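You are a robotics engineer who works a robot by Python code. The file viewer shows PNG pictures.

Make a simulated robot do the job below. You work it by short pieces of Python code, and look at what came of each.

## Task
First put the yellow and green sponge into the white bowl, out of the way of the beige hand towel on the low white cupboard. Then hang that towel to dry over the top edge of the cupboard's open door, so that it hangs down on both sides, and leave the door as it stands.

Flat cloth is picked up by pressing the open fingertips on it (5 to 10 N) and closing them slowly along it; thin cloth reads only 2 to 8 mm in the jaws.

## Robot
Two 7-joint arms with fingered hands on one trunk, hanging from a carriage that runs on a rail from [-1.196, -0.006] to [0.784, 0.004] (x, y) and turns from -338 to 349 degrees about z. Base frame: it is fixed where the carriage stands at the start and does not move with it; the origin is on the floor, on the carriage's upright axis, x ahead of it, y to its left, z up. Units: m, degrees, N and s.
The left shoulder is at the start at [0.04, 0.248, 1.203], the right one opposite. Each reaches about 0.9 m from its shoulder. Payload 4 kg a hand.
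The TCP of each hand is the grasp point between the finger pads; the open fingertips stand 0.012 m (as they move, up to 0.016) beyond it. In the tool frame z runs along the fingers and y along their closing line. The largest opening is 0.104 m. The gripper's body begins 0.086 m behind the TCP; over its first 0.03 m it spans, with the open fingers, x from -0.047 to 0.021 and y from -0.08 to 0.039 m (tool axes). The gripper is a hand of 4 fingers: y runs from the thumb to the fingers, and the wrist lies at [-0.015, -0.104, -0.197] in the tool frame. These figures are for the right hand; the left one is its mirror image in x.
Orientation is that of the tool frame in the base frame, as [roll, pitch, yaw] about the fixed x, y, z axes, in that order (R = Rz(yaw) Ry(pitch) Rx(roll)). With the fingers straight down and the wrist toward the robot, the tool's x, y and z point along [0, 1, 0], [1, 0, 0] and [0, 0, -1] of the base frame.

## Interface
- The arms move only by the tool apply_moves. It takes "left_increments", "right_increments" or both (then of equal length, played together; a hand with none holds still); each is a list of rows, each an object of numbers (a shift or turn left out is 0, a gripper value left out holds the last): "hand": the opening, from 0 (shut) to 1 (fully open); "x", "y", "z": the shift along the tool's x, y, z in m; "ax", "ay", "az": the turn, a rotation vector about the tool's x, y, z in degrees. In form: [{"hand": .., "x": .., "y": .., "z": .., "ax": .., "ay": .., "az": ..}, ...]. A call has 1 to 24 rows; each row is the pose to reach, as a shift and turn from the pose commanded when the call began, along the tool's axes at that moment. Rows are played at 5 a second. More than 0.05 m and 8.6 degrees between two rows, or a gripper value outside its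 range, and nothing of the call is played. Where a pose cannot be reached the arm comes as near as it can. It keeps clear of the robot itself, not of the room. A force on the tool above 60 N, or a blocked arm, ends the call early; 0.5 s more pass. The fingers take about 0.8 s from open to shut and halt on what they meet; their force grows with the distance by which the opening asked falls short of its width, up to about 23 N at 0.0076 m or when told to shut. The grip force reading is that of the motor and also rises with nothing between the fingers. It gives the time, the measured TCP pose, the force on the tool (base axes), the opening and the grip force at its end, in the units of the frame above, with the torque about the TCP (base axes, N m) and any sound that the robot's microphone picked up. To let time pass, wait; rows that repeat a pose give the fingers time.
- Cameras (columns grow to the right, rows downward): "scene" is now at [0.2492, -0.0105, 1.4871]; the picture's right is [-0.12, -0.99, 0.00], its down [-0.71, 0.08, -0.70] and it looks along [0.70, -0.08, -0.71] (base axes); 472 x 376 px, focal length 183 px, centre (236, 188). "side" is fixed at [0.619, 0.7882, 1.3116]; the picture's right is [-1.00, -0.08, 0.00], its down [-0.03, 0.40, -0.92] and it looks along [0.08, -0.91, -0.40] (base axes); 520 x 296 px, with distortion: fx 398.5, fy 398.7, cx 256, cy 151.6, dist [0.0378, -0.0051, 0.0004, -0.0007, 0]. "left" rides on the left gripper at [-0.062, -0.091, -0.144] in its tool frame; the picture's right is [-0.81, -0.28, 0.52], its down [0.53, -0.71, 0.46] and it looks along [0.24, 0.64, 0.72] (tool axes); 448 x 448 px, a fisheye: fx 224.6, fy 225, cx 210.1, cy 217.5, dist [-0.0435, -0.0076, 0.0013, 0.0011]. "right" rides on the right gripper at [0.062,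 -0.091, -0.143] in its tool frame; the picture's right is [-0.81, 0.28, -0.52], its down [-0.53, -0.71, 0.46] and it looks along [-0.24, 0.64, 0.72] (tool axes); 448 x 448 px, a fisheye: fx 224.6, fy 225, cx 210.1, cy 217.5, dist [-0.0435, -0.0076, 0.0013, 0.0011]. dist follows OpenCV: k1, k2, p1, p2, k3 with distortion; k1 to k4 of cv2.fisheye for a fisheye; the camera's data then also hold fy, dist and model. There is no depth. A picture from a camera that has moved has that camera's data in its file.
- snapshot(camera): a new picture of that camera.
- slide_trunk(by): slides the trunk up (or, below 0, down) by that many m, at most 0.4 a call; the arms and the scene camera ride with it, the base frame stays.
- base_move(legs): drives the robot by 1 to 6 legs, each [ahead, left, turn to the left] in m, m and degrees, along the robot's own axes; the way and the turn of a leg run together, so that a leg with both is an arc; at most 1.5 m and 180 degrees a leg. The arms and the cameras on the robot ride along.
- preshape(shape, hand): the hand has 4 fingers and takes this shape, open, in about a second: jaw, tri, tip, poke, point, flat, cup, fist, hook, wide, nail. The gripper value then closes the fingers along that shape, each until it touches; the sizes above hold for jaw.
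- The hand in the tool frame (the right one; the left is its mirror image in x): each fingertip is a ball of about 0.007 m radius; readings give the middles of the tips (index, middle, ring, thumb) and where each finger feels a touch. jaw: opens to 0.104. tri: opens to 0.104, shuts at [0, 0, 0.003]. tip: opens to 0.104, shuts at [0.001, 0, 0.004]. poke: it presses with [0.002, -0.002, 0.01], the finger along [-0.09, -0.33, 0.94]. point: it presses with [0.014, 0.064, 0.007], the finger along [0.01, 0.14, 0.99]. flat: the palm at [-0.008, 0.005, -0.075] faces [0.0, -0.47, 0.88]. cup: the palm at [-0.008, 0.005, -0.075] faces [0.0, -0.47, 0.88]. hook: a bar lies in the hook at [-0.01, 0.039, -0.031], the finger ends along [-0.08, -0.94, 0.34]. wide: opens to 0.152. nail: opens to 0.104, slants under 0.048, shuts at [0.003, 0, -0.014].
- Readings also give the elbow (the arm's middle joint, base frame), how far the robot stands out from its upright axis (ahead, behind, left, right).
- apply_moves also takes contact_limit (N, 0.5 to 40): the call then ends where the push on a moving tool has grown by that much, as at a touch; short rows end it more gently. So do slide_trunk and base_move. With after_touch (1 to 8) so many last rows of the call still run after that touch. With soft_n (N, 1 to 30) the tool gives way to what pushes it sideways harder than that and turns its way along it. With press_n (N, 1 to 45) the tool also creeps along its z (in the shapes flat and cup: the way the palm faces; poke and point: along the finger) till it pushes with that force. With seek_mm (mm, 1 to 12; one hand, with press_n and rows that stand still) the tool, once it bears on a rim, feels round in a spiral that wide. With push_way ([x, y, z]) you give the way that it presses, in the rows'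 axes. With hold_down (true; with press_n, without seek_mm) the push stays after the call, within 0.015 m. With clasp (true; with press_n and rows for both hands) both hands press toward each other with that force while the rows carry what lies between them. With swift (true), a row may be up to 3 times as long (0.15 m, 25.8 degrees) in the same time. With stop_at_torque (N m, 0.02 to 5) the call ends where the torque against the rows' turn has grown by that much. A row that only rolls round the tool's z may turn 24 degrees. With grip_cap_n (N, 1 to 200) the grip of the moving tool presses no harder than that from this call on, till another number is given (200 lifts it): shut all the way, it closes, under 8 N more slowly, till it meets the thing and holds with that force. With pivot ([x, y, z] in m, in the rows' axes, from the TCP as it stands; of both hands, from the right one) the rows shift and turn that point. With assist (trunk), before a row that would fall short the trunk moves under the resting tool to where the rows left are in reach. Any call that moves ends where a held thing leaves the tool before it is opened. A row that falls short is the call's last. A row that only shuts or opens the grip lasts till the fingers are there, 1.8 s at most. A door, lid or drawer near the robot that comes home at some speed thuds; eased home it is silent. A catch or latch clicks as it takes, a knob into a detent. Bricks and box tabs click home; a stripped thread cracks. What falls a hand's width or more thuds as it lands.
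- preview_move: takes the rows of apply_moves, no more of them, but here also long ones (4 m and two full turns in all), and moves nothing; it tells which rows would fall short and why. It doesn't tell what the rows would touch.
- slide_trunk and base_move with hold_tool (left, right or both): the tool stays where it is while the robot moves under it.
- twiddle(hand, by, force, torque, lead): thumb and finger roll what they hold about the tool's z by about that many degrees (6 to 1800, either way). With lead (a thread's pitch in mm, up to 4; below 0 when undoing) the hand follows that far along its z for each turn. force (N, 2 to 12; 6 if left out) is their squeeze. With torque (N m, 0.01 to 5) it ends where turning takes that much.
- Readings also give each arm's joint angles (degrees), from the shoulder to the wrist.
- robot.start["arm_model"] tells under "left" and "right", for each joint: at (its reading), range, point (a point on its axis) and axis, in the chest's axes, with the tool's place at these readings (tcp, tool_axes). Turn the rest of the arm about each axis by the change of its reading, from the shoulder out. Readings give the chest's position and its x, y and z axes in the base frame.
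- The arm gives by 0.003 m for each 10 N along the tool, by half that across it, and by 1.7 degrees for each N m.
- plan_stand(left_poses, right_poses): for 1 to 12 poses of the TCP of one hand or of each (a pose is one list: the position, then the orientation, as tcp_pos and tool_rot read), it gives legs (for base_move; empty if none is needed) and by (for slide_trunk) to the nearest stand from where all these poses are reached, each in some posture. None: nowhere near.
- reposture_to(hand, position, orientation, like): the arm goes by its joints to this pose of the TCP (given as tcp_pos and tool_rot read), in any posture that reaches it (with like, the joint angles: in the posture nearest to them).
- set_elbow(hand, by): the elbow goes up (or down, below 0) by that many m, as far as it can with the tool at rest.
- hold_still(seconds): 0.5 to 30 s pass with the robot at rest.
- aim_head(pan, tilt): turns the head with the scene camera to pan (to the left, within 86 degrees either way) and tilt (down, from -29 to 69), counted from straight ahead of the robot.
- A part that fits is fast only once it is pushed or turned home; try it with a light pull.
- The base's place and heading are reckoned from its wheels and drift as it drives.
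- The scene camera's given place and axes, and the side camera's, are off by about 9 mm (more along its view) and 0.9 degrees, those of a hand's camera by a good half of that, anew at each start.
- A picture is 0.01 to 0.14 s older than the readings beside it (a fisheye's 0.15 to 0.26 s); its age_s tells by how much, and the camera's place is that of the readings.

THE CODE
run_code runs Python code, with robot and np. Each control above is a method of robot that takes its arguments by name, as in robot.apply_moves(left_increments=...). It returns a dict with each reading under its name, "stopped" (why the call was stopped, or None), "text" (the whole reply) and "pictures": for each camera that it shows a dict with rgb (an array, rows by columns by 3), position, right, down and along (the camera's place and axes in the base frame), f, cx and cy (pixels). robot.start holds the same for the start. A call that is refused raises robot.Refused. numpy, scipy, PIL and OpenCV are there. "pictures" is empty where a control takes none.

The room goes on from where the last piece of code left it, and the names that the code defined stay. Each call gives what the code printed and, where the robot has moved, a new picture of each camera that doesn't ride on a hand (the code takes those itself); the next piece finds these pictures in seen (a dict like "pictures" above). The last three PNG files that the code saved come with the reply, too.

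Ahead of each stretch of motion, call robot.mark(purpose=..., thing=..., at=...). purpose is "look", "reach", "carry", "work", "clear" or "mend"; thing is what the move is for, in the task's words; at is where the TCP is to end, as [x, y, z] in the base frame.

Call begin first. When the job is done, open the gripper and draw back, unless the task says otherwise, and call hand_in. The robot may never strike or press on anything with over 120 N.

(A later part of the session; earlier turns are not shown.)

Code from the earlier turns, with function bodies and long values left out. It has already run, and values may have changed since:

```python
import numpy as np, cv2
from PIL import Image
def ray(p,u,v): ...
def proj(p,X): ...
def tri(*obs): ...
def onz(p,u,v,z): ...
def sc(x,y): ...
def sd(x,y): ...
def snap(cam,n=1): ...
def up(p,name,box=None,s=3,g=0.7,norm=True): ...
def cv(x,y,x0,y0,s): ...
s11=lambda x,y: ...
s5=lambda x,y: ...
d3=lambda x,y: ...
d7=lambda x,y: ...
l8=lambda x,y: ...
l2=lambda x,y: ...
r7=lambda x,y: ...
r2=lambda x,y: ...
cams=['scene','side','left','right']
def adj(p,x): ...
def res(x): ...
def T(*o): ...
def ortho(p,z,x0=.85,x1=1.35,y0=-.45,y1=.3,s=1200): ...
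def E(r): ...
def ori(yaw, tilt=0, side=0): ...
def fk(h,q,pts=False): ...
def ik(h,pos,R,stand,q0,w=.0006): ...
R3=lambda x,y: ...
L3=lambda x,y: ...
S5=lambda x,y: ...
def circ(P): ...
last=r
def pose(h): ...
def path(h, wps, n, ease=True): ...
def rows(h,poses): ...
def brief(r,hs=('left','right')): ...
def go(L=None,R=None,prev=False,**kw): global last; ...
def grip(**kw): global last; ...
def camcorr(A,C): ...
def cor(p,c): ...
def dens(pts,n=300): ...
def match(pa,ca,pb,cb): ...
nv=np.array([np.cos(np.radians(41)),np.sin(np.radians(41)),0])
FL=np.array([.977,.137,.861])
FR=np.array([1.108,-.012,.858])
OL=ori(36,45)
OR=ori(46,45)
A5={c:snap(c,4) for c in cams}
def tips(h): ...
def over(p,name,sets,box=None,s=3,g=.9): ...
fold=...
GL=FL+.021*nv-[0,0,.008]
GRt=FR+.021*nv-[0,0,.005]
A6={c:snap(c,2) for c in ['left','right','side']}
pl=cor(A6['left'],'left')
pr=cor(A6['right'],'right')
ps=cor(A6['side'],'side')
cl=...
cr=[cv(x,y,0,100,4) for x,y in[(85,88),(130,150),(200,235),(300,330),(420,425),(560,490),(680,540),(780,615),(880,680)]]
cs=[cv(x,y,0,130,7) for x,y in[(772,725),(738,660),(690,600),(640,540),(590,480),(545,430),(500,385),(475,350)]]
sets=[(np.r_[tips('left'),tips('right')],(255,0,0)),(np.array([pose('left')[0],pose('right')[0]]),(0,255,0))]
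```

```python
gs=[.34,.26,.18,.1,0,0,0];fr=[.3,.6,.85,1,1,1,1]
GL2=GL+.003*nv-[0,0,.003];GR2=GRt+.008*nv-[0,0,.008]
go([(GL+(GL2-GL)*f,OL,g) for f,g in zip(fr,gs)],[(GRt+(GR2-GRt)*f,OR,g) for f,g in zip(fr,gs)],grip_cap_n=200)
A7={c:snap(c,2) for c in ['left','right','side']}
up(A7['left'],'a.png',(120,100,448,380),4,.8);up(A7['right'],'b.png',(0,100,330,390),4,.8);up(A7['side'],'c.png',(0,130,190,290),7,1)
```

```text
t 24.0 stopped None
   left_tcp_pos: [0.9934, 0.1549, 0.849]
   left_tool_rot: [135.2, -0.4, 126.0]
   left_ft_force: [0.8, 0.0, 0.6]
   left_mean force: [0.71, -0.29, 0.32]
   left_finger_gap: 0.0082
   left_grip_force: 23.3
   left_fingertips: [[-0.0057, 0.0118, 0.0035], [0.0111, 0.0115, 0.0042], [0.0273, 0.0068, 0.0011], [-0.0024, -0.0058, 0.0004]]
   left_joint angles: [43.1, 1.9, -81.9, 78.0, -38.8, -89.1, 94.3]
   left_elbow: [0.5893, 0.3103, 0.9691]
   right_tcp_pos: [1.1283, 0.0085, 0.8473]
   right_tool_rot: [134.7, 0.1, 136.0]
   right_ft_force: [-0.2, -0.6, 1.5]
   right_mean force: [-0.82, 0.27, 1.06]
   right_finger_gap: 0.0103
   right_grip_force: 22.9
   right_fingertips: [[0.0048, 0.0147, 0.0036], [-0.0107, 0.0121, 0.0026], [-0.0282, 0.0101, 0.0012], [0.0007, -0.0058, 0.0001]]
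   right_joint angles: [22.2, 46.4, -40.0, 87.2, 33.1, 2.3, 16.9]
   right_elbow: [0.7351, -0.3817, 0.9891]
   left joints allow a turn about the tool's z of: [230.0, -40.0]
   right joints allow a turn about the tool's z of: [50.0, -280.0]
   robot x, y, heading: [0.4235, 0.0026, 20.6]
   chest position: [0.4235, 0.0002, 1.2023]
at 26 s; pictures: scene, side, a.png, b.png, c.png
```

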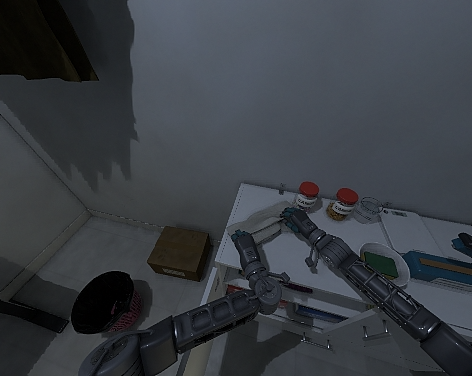

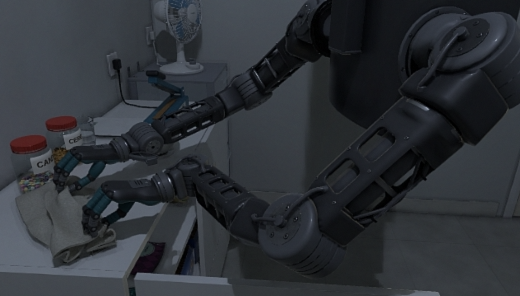

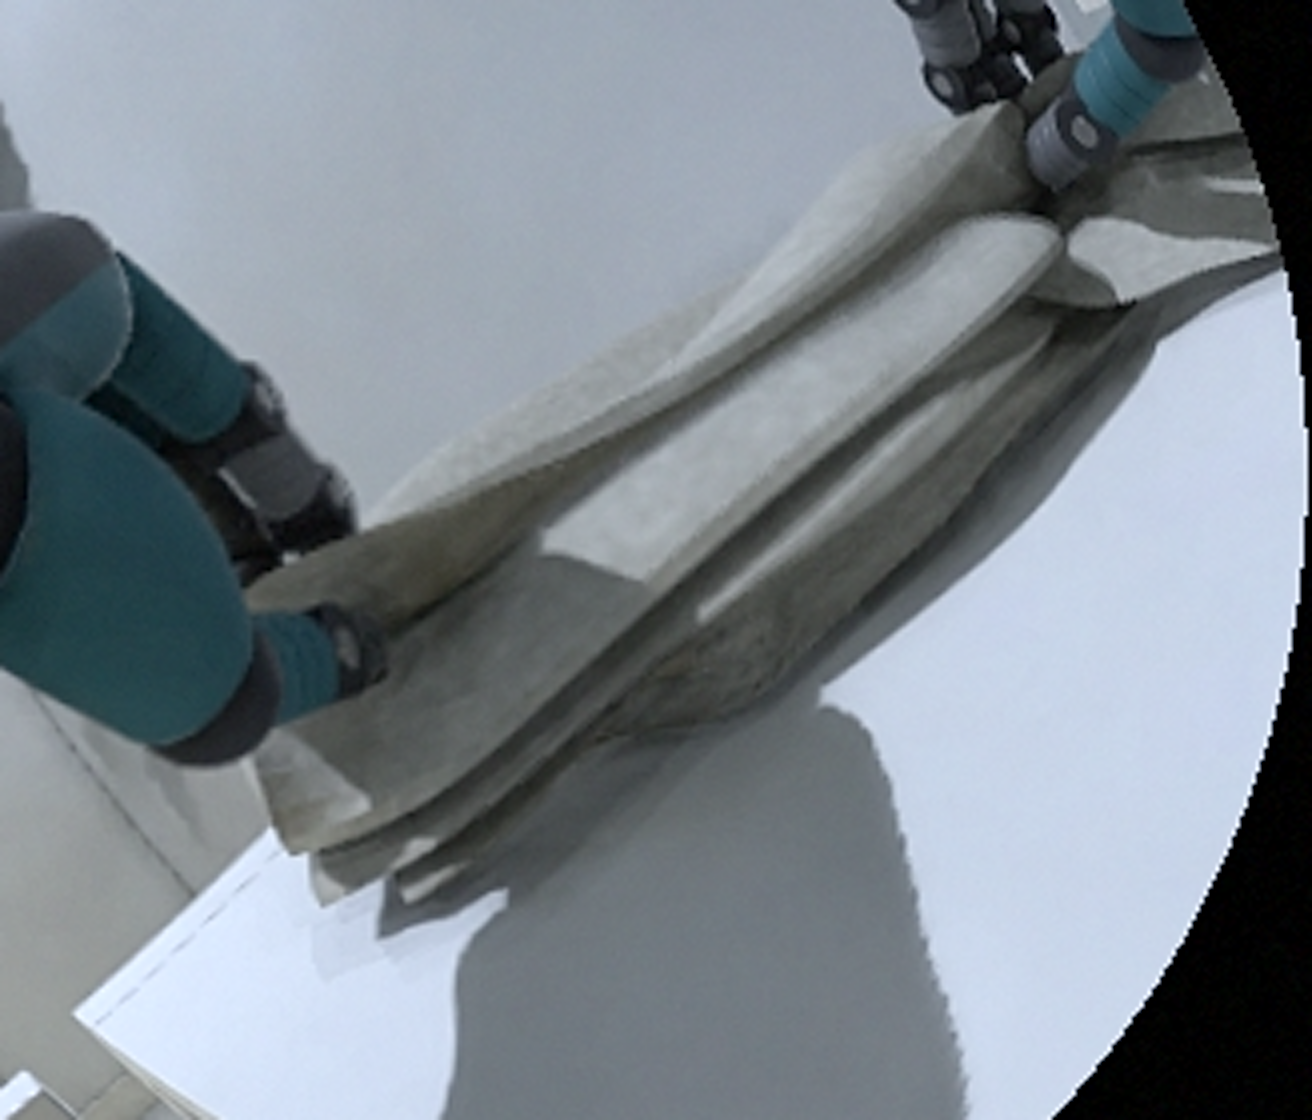

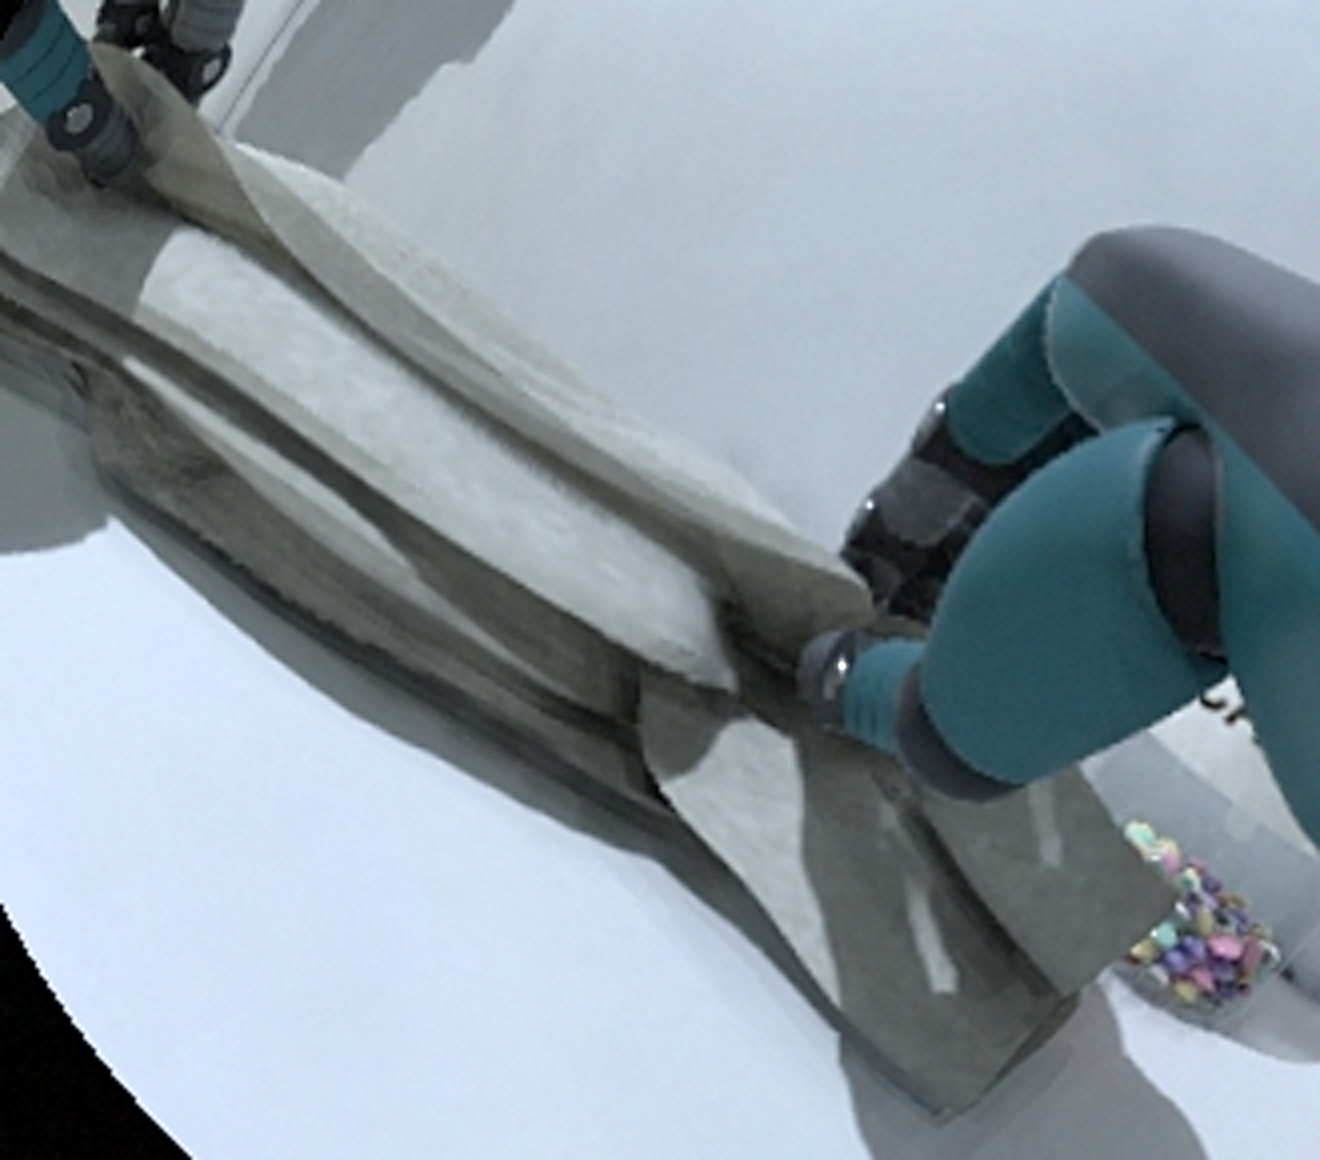

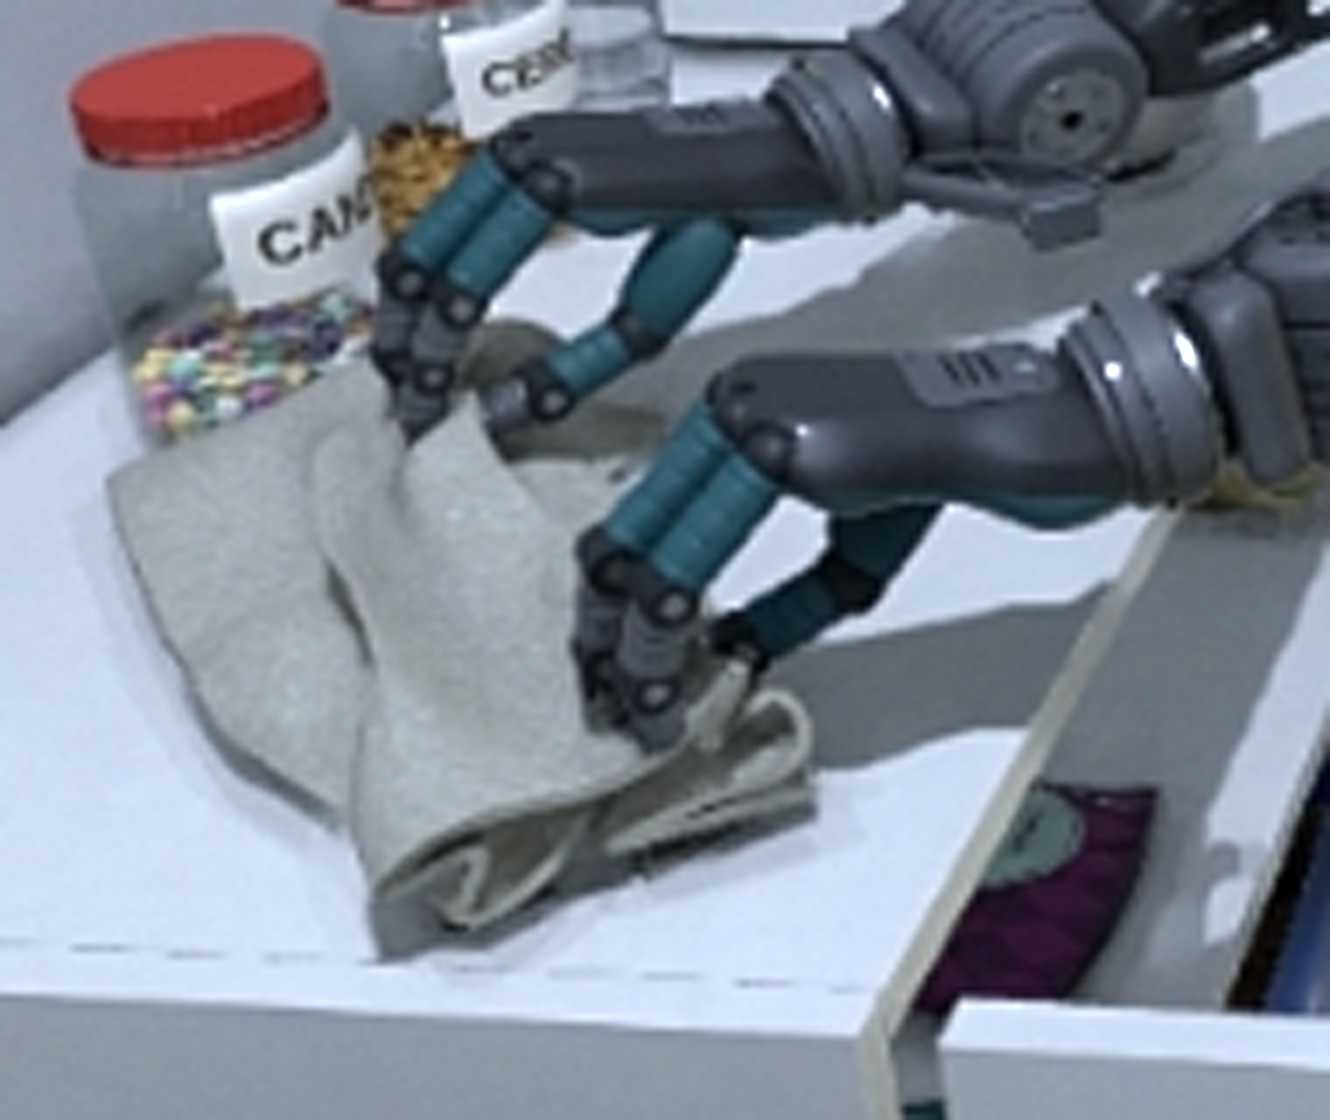

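```python
dL=np.array([-.035,-.03,.21])
robot.mark(purpose='carry',thing='beige hand towel',at=[float(x) for x in (GR2+dL+[0,0,.004]).round(3)])
PL=path('left',[(GL2+dL,ori(36,35),0)],11);PR=path('right',[(GR2+dL+[0,0,.004],ori(46,35),0)],11)
go(PL,PR)
A8={c:snap(c,2) for c in cams}
up(A8['left'],'a.png',None,2.5,.8);up(A8['right'],'b.png',None,2.5,.8);up(A8['side'],'c.png',(0,30,260,290),5,1)
```

```text
t 28.3 stopped None
   left_tcp_pos: [0.9623, 0.1232, 1.0603]
   left_tool_rot: [145.0, -0.3, 126.2]
   left_ft_force: [0.2, 0.0, -0.7]
   left_finger_gap: 0.0029
   left_grip_force: 22.7
   left_fingertips: [[-0.0014, 0.011, 0.0039], [0.0108, 0.0078, 0.0034], [0.0283, 0.0033, 0.0], [-0.0019, -0.0063, 0.0023]]
   left_joint angles: [55.5, -2.1, -68.3, 100.4, -21.9, -109.3, 68.9]
   left_elbow: [0.645, 0.3079, 1.0311]
   right_tcp_pos: [1.0963, -0.0222, 1.0584]
   right_tool_rot: [144.9, 0.2, 136.1]
   right_ft_force: [0.2, -0.6, -0.5]
   right_finger_gap: 0.0063
   right_grip_force: 23.5
   right_fingertips: [[0.0069, 0.0124, 0.0056], [-0.0112, 0.0109, 0.0038], [-0.0286, 0.0061, 0.001], [0.0033, -0.0062, 0.0013]]
   right_joint angles: [37.1, 66.9, -35.8, 113.5, 53.9, -30.2, 21.2]
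   right_elbow: [0.7529, -0.452, 1.1052]
   left joints allow a turn about the tool's z of: [260.0, -30.0]
   right joints allow a turn about the tool's z of: [110.0, -10.0]
   robot x, y, heading: [0.4235, 0.0026, 20.6]
   chest position: [0.4236, 0.0018, 1.2031]
at 30 s; pictures: scene, side, a.png, b.png, c.png
```

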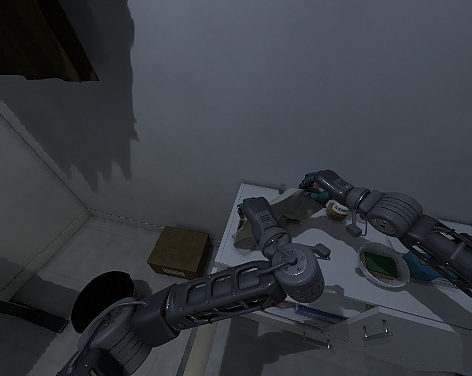

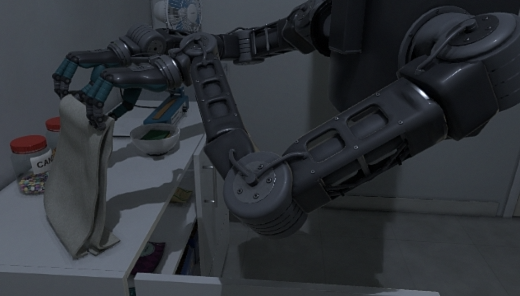

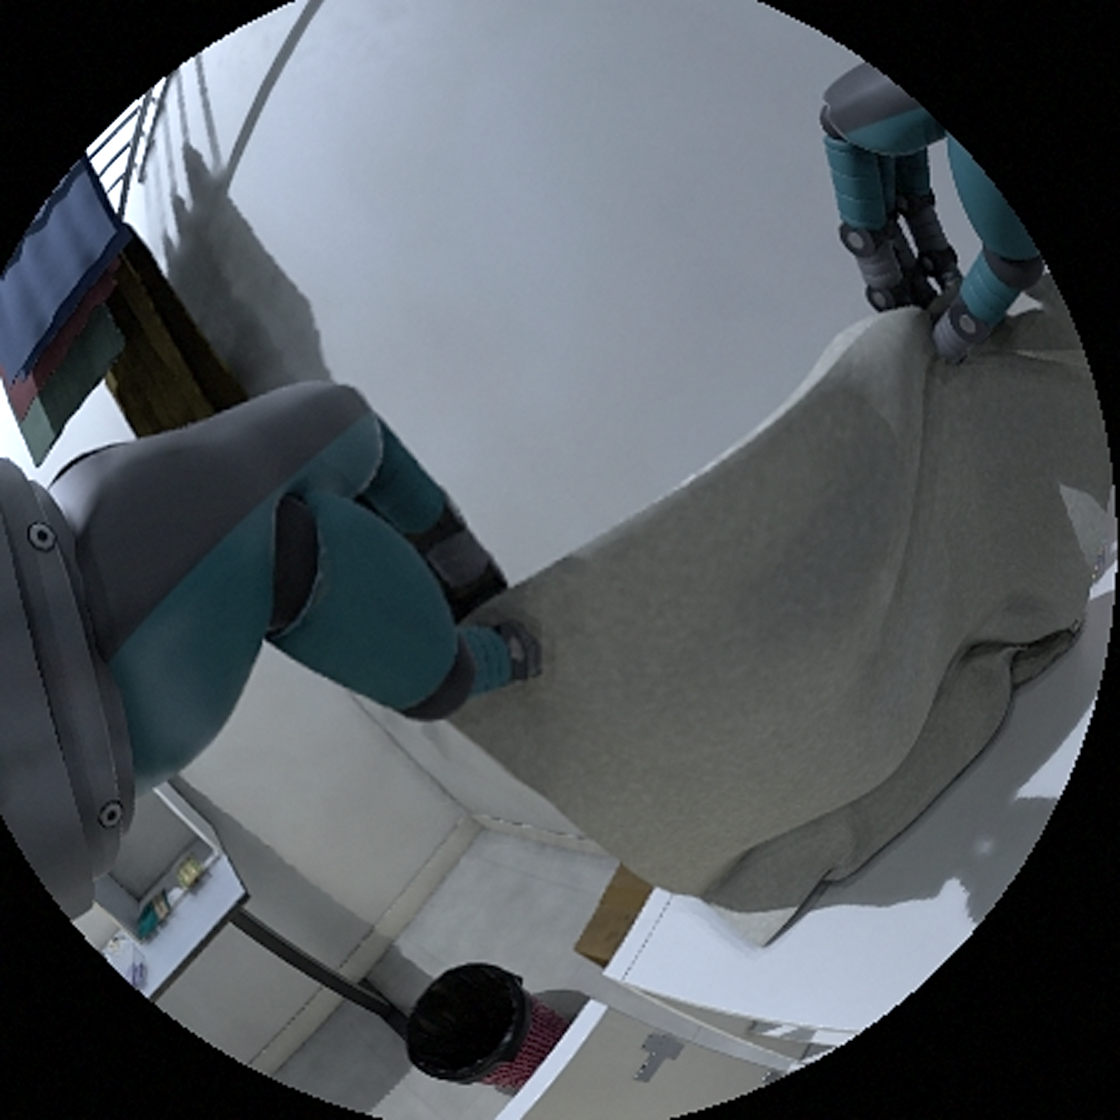

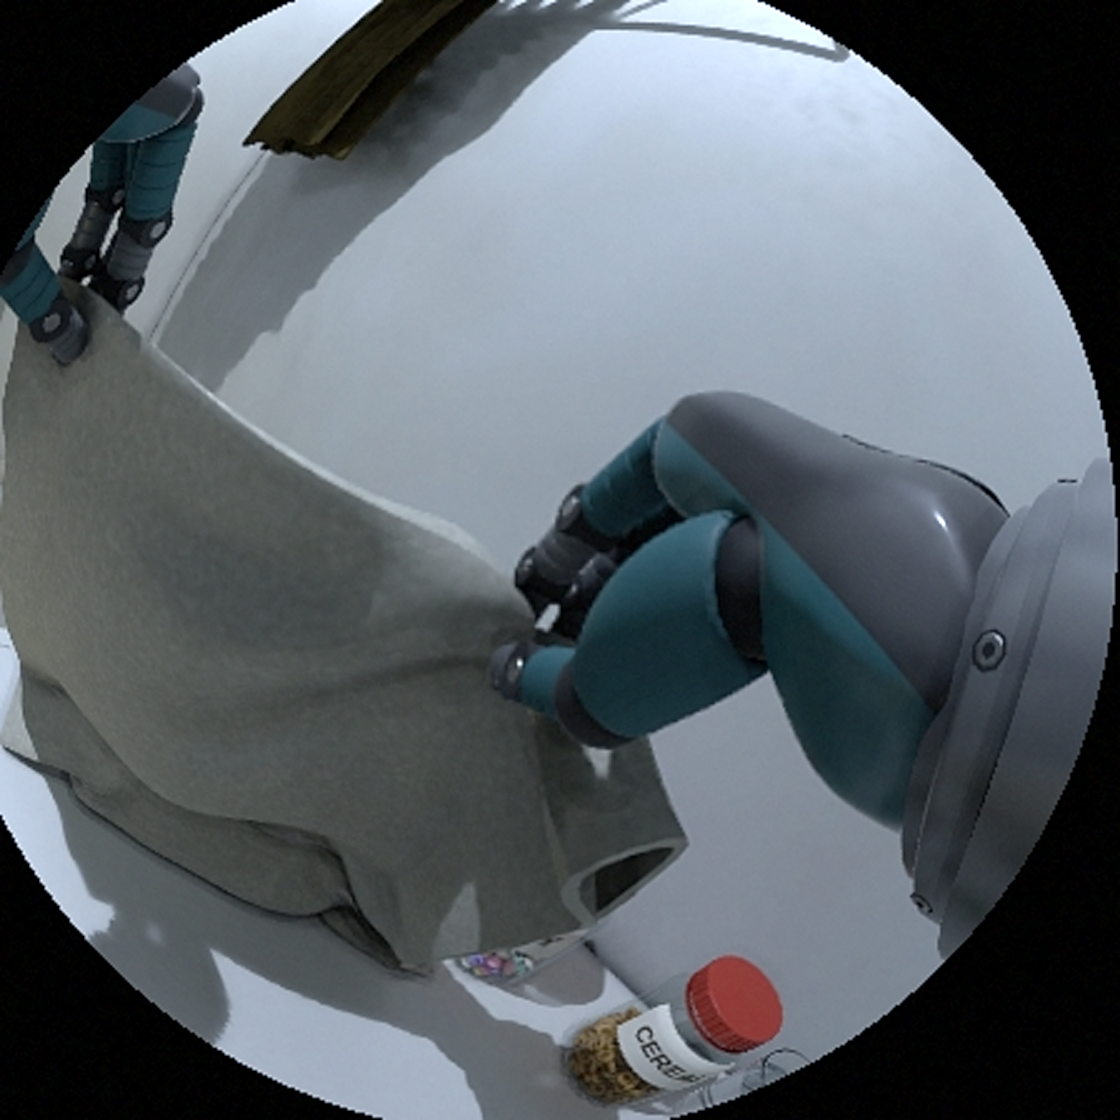

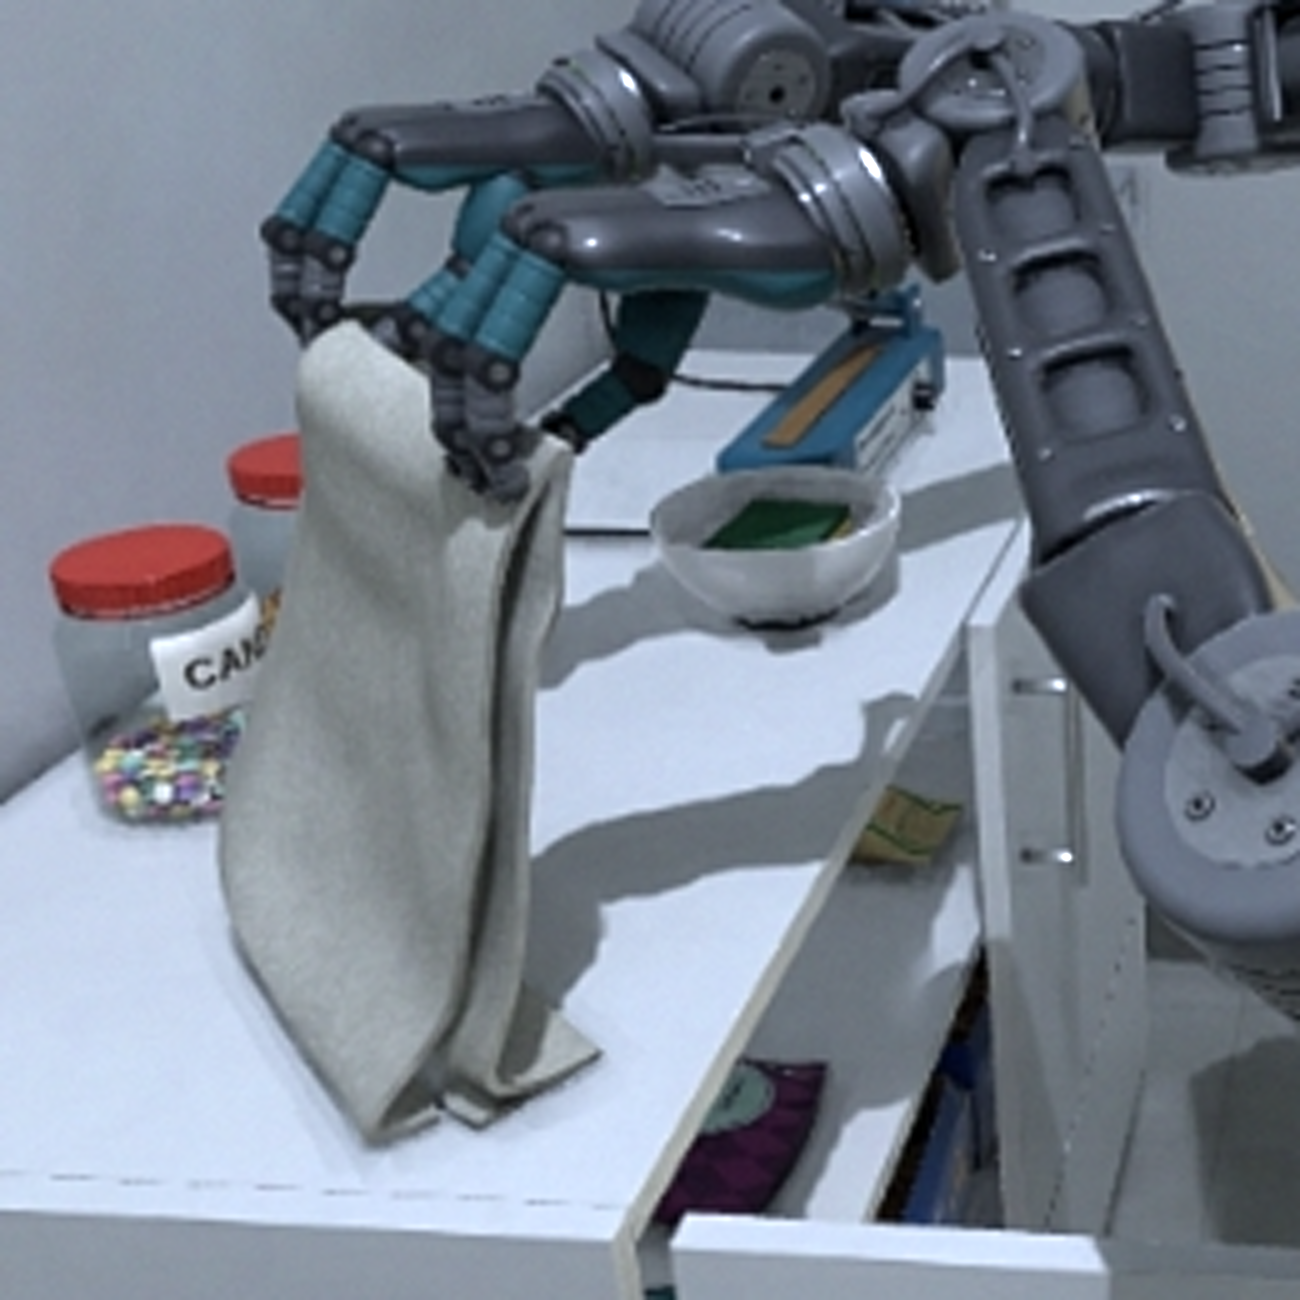

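```python
robot.mark(purpose='carry',thing='beige hand towel',at=[1.096,-.022,1.24])
last=robot.slide_trunk(by=0.18);brief(last)
A9={c:snap(c,2) for c in cams}
up(A9['left'],'a.png',None,2.5,.8);up(A9['right'],'b.png',None,2.5,.8);up(A9['side'],'c.png',(0,0,260,290),4.5,1)
```

```text
t 32.6 stopped None
   left_tcp_pos: [0.9623, 0.122, 1.2394]
   left_tool_rot: [145.0, -0.3, 126.2]
   left_ft_force: [-0.8, -0.3, -0.3]
   left_finger_gap: 0.0029
   left_grip_force: 23.3
   left_fingertips: [[-0.0014, 0.011, 0.0039], [0.0108, 0.0078, 0.0034], [0.0283, 0.0033, 0.0], [-0.0019, -0.0063, 0.0023]]
   left_joint angles: [55.7, -2.0, -68.3, 100.5, -21.7, -109.5, 69.0]
   left_elbow: [0.643, 0.3093, 1.2097]
   right_tcp_pos: [1.0965, -0.022, 1.2382]
   right_tool_rot: [144.9, 0.2, 136.1]
   right_ft_force: [-0.4, -0.5, -1.4]
   right_finger_gap: 0.0062
   right_grip_force: 22.9
   right_fingertips: [[0.0069, 0.0124, 0.0056], [-0.0112, 0.0109, 0.0038], [-0.0272, 0.0059, 0.0012], [0.0033, -0.0062, 0.0013]]
   right_joint angles: [38.0, 67.2, -36.6, 113.5, 53.9, -30.1, 21.6]
   right_elbow: [0.7565, -0.4517, 1.2844]
   robot x, y, heading: [0.4235, 0.0026, 20.6]
   chest position: [0.4244, 0.002, 1.3814]
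at 34 s; pictures: scene, side, a.png, b.png, c.png
```

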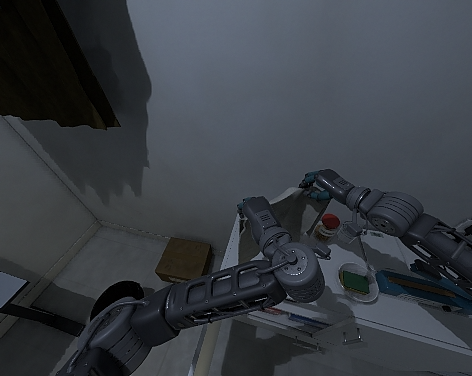

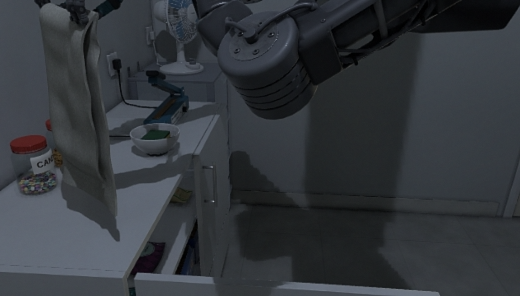

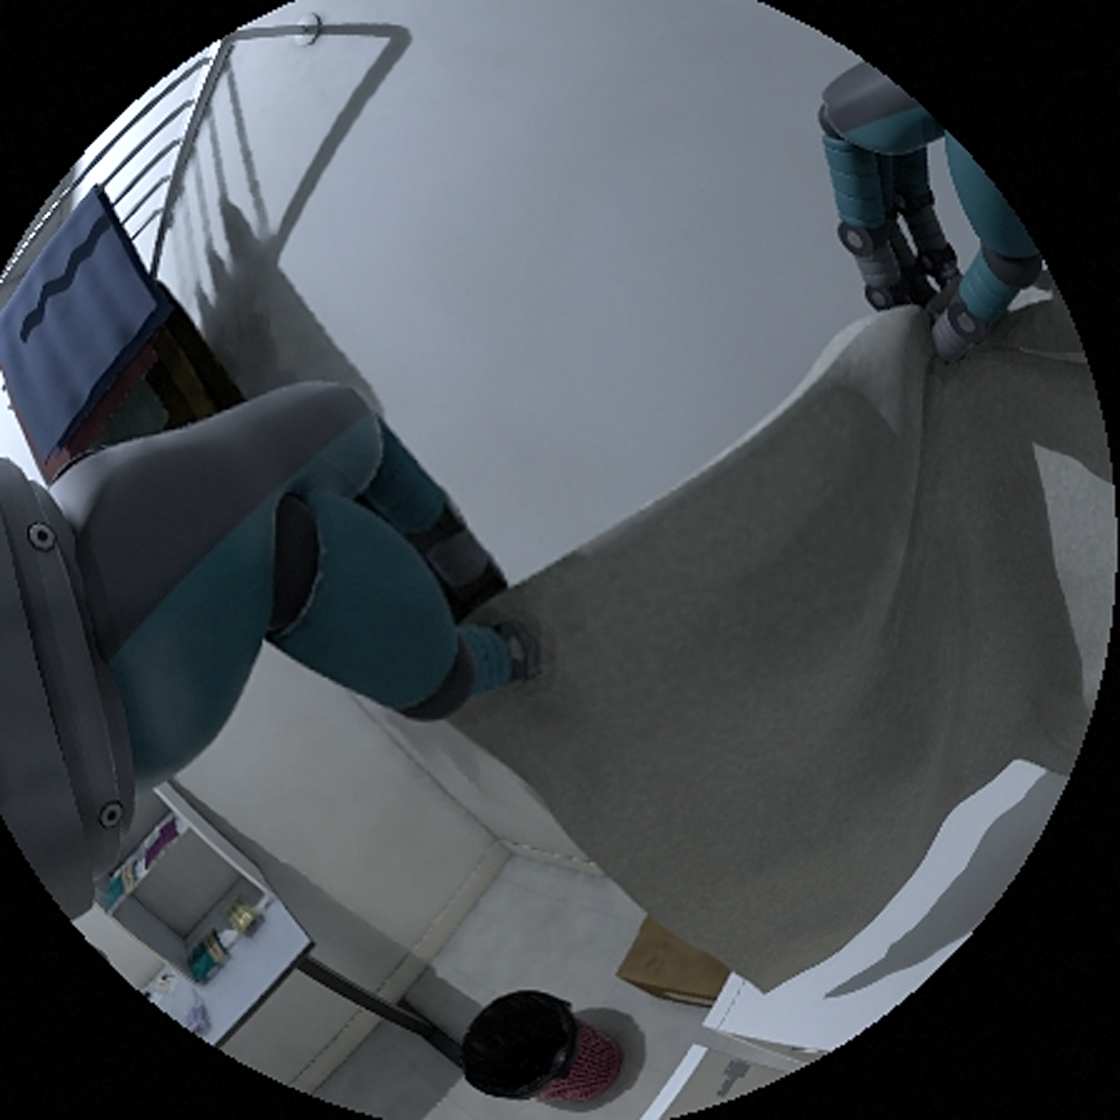

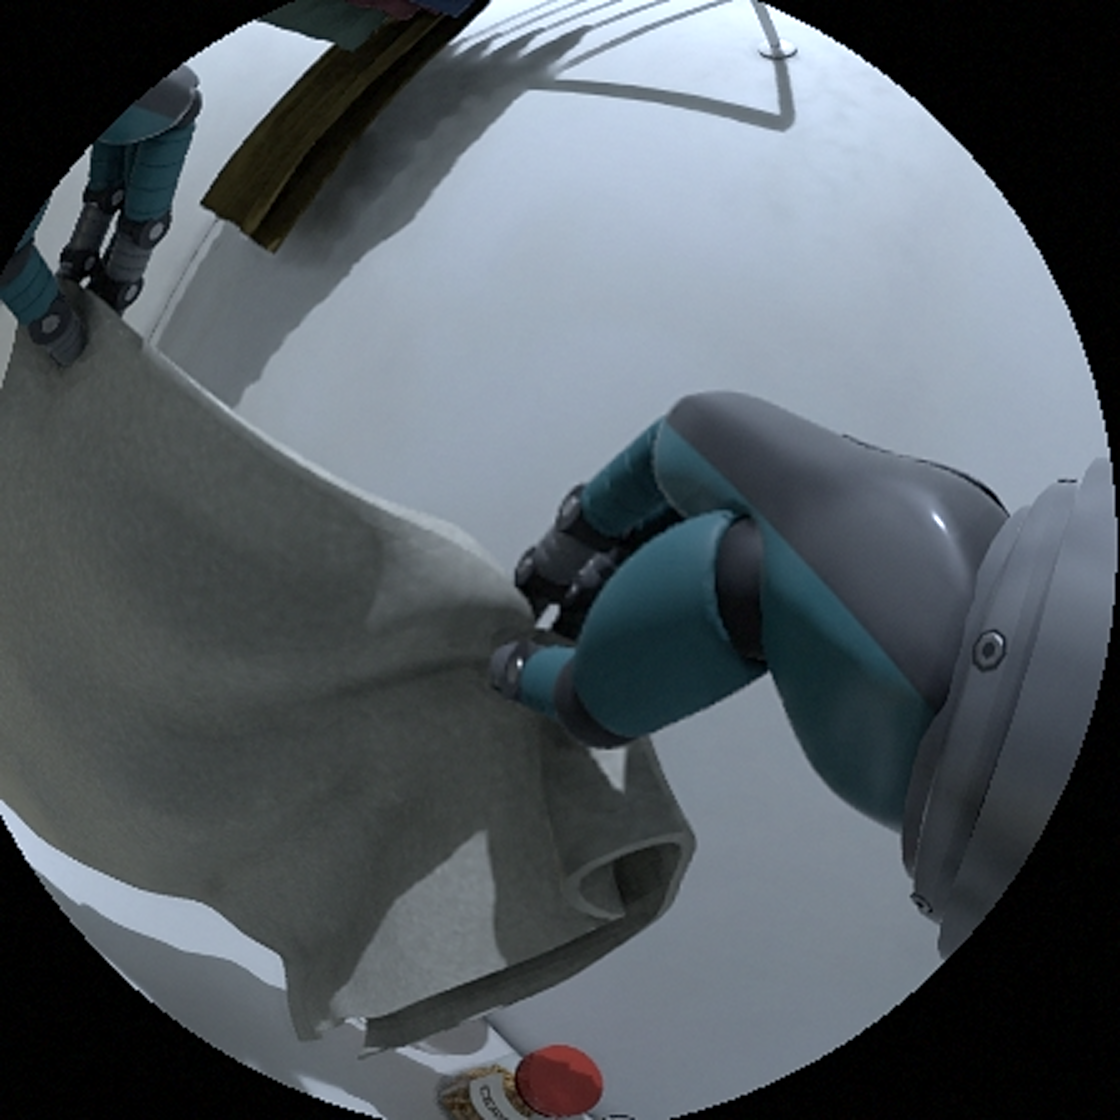

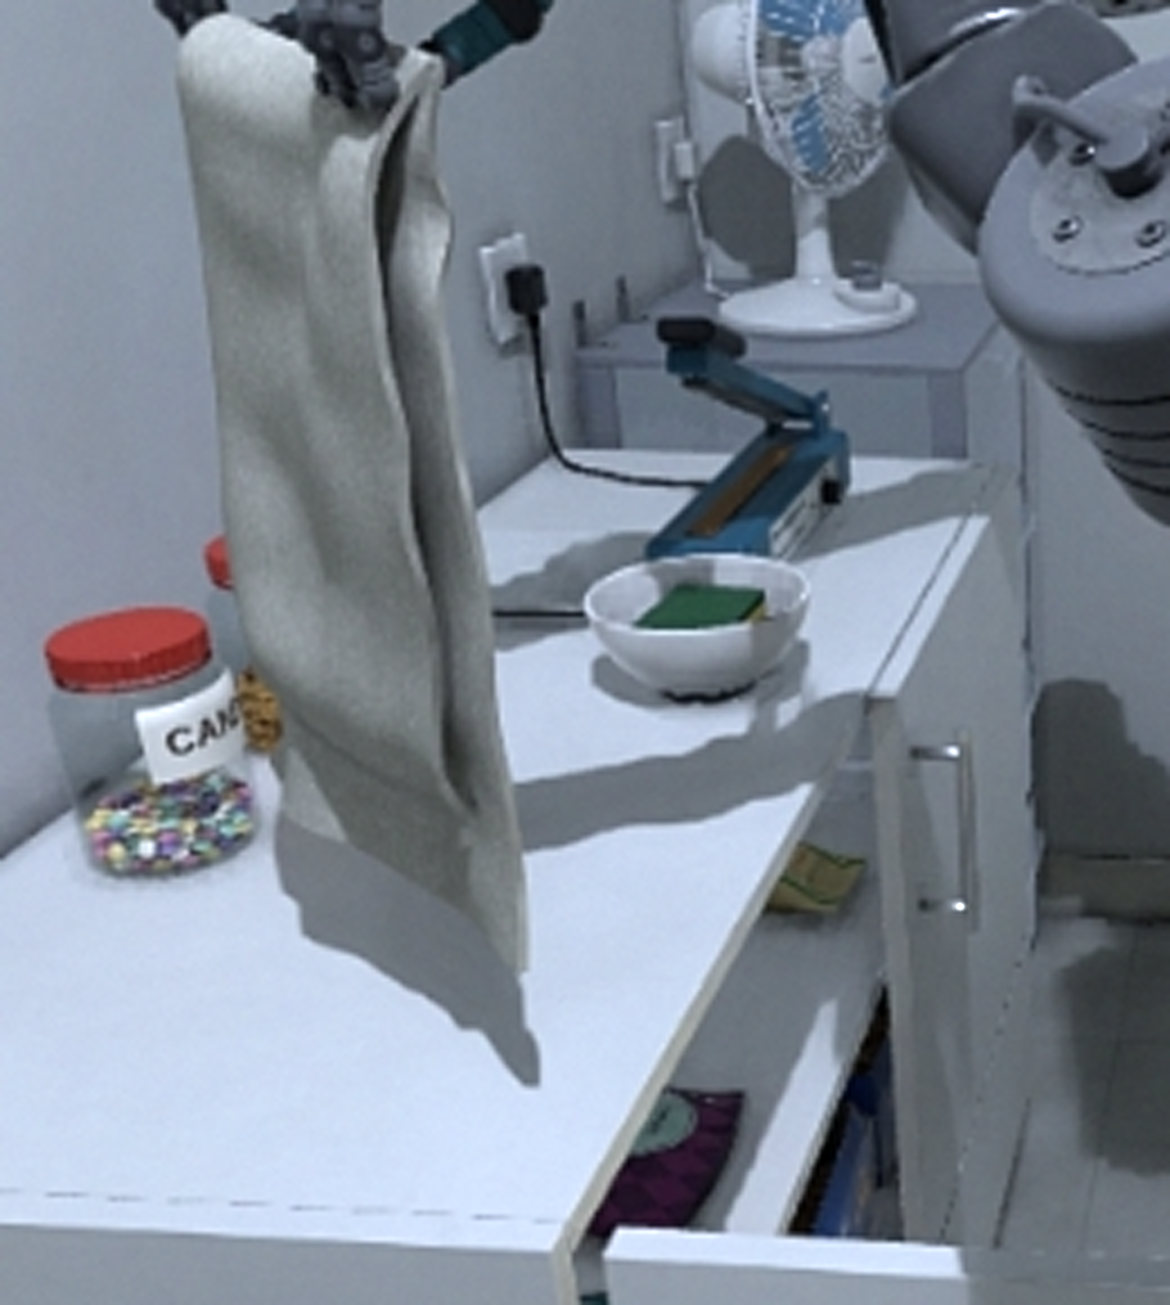

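```python
pl=cor(A9['left'],'left');pr=cor(A9['right'],'right');ps=cor(A9['side'],'side');ps['cy']-=1.8
s45=lambda x,y:(ps,)+cv(x,y,0,0,4.5)
l25=lambda x,y:(pl,)+cv(x,y,0,0,2.5)
r25=lambda x,y:(pr,)+cv(x,y,0,0,2.5)
print('front L',tri(s45(524,970),l25(765,992)))
print('front R?',tri(s45(283,820),l25(1020,758)),tri(l25(1020,758),r25(283,957)),tri(s45(283,820),r25(283,957)),tri(s45(283,820),r25(305,1040)))
def onplane(o,p0,n):
    a,d=ray(*o);return (a+d*((p0-a)@n)/(d@n)).round(3)
p0=pose('left')[0]
for n_,o in[('front L',s45(524,970)),('front M',s45(400,875)),('front R',s45(283,820)),('back L',s45(470,812)),('back M',s45(360,755)),('back R',s45(280,705))]:
    print(n_,[onplane(o,p0+k*nv,nv) for k in(0,.015,.03)])
print('top right',onplane(r25(690,840),p0,nv),onplane(r25(305,1040),p0,nv),onplane(r25(362,1055),p0+.03*nv,nv))
up(A9['side'],'a.png',(40,130,135,230),12,1)
up(A9['right'],'b.png',(60,310,290,440),6,.7)
up(A9['scene'],'c.png',(220,160,370,280),9,.7)
```

```text
front L (array([0.9422, 0.1556, 0.8838]), [0.0001, 0.0001])
front R? (array([ 1.1556, -0.0166,  0.8574]), [0.0074, 0.0074]) (array([ 1.1365, -0.0158,  0.8986]), [0.0006, 0.0006]) (array([ 1.1497, -0.0109,  0.859 ]), [0.0049, 0.0049]) (array([ 1.1631, -0.0752,  0.8175]), [0.0218, 0.0218])
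front L [array([0.955, 0.13 , 0.866]), array([0.926, 0.186, 0.905]), array([0.898, 0.242, 0.943])]
front M [array([ 1.106, -0.043,  0.807]), array([1.064, 0.027, 0.85 ]), array([1.023, 0.098, 0.893])]
front R [array([ 1.355, -0.329,  0.675]), array([ 1.292, -0.235,  0.729]), array([ 1.23 , -0.14 ,  0.784])]
back L [array([0.987, 0.094, 0.926]), array([0.956, 0.153, 0.959]), array([0.924, 0.212, 0.992])]
back M [array([ 1.135, -0.077,  0.863]), array([ 1.091, -0.004,  0.902]), array([1.047, 0.07 , 0.94 ])]
back R [array([ 1.29 , -0.255,  0.806]), array([ 1.233, -0.166,  0.849]), array([ 1.176, -0.078,  0.892])]
top right [ 1.159 -0.104  1.208] [ 1.141 -0.083  0.818] [ 1.214 -0.122  0.748]
at 34 s; pictures: a.png, b.png, c.png
```

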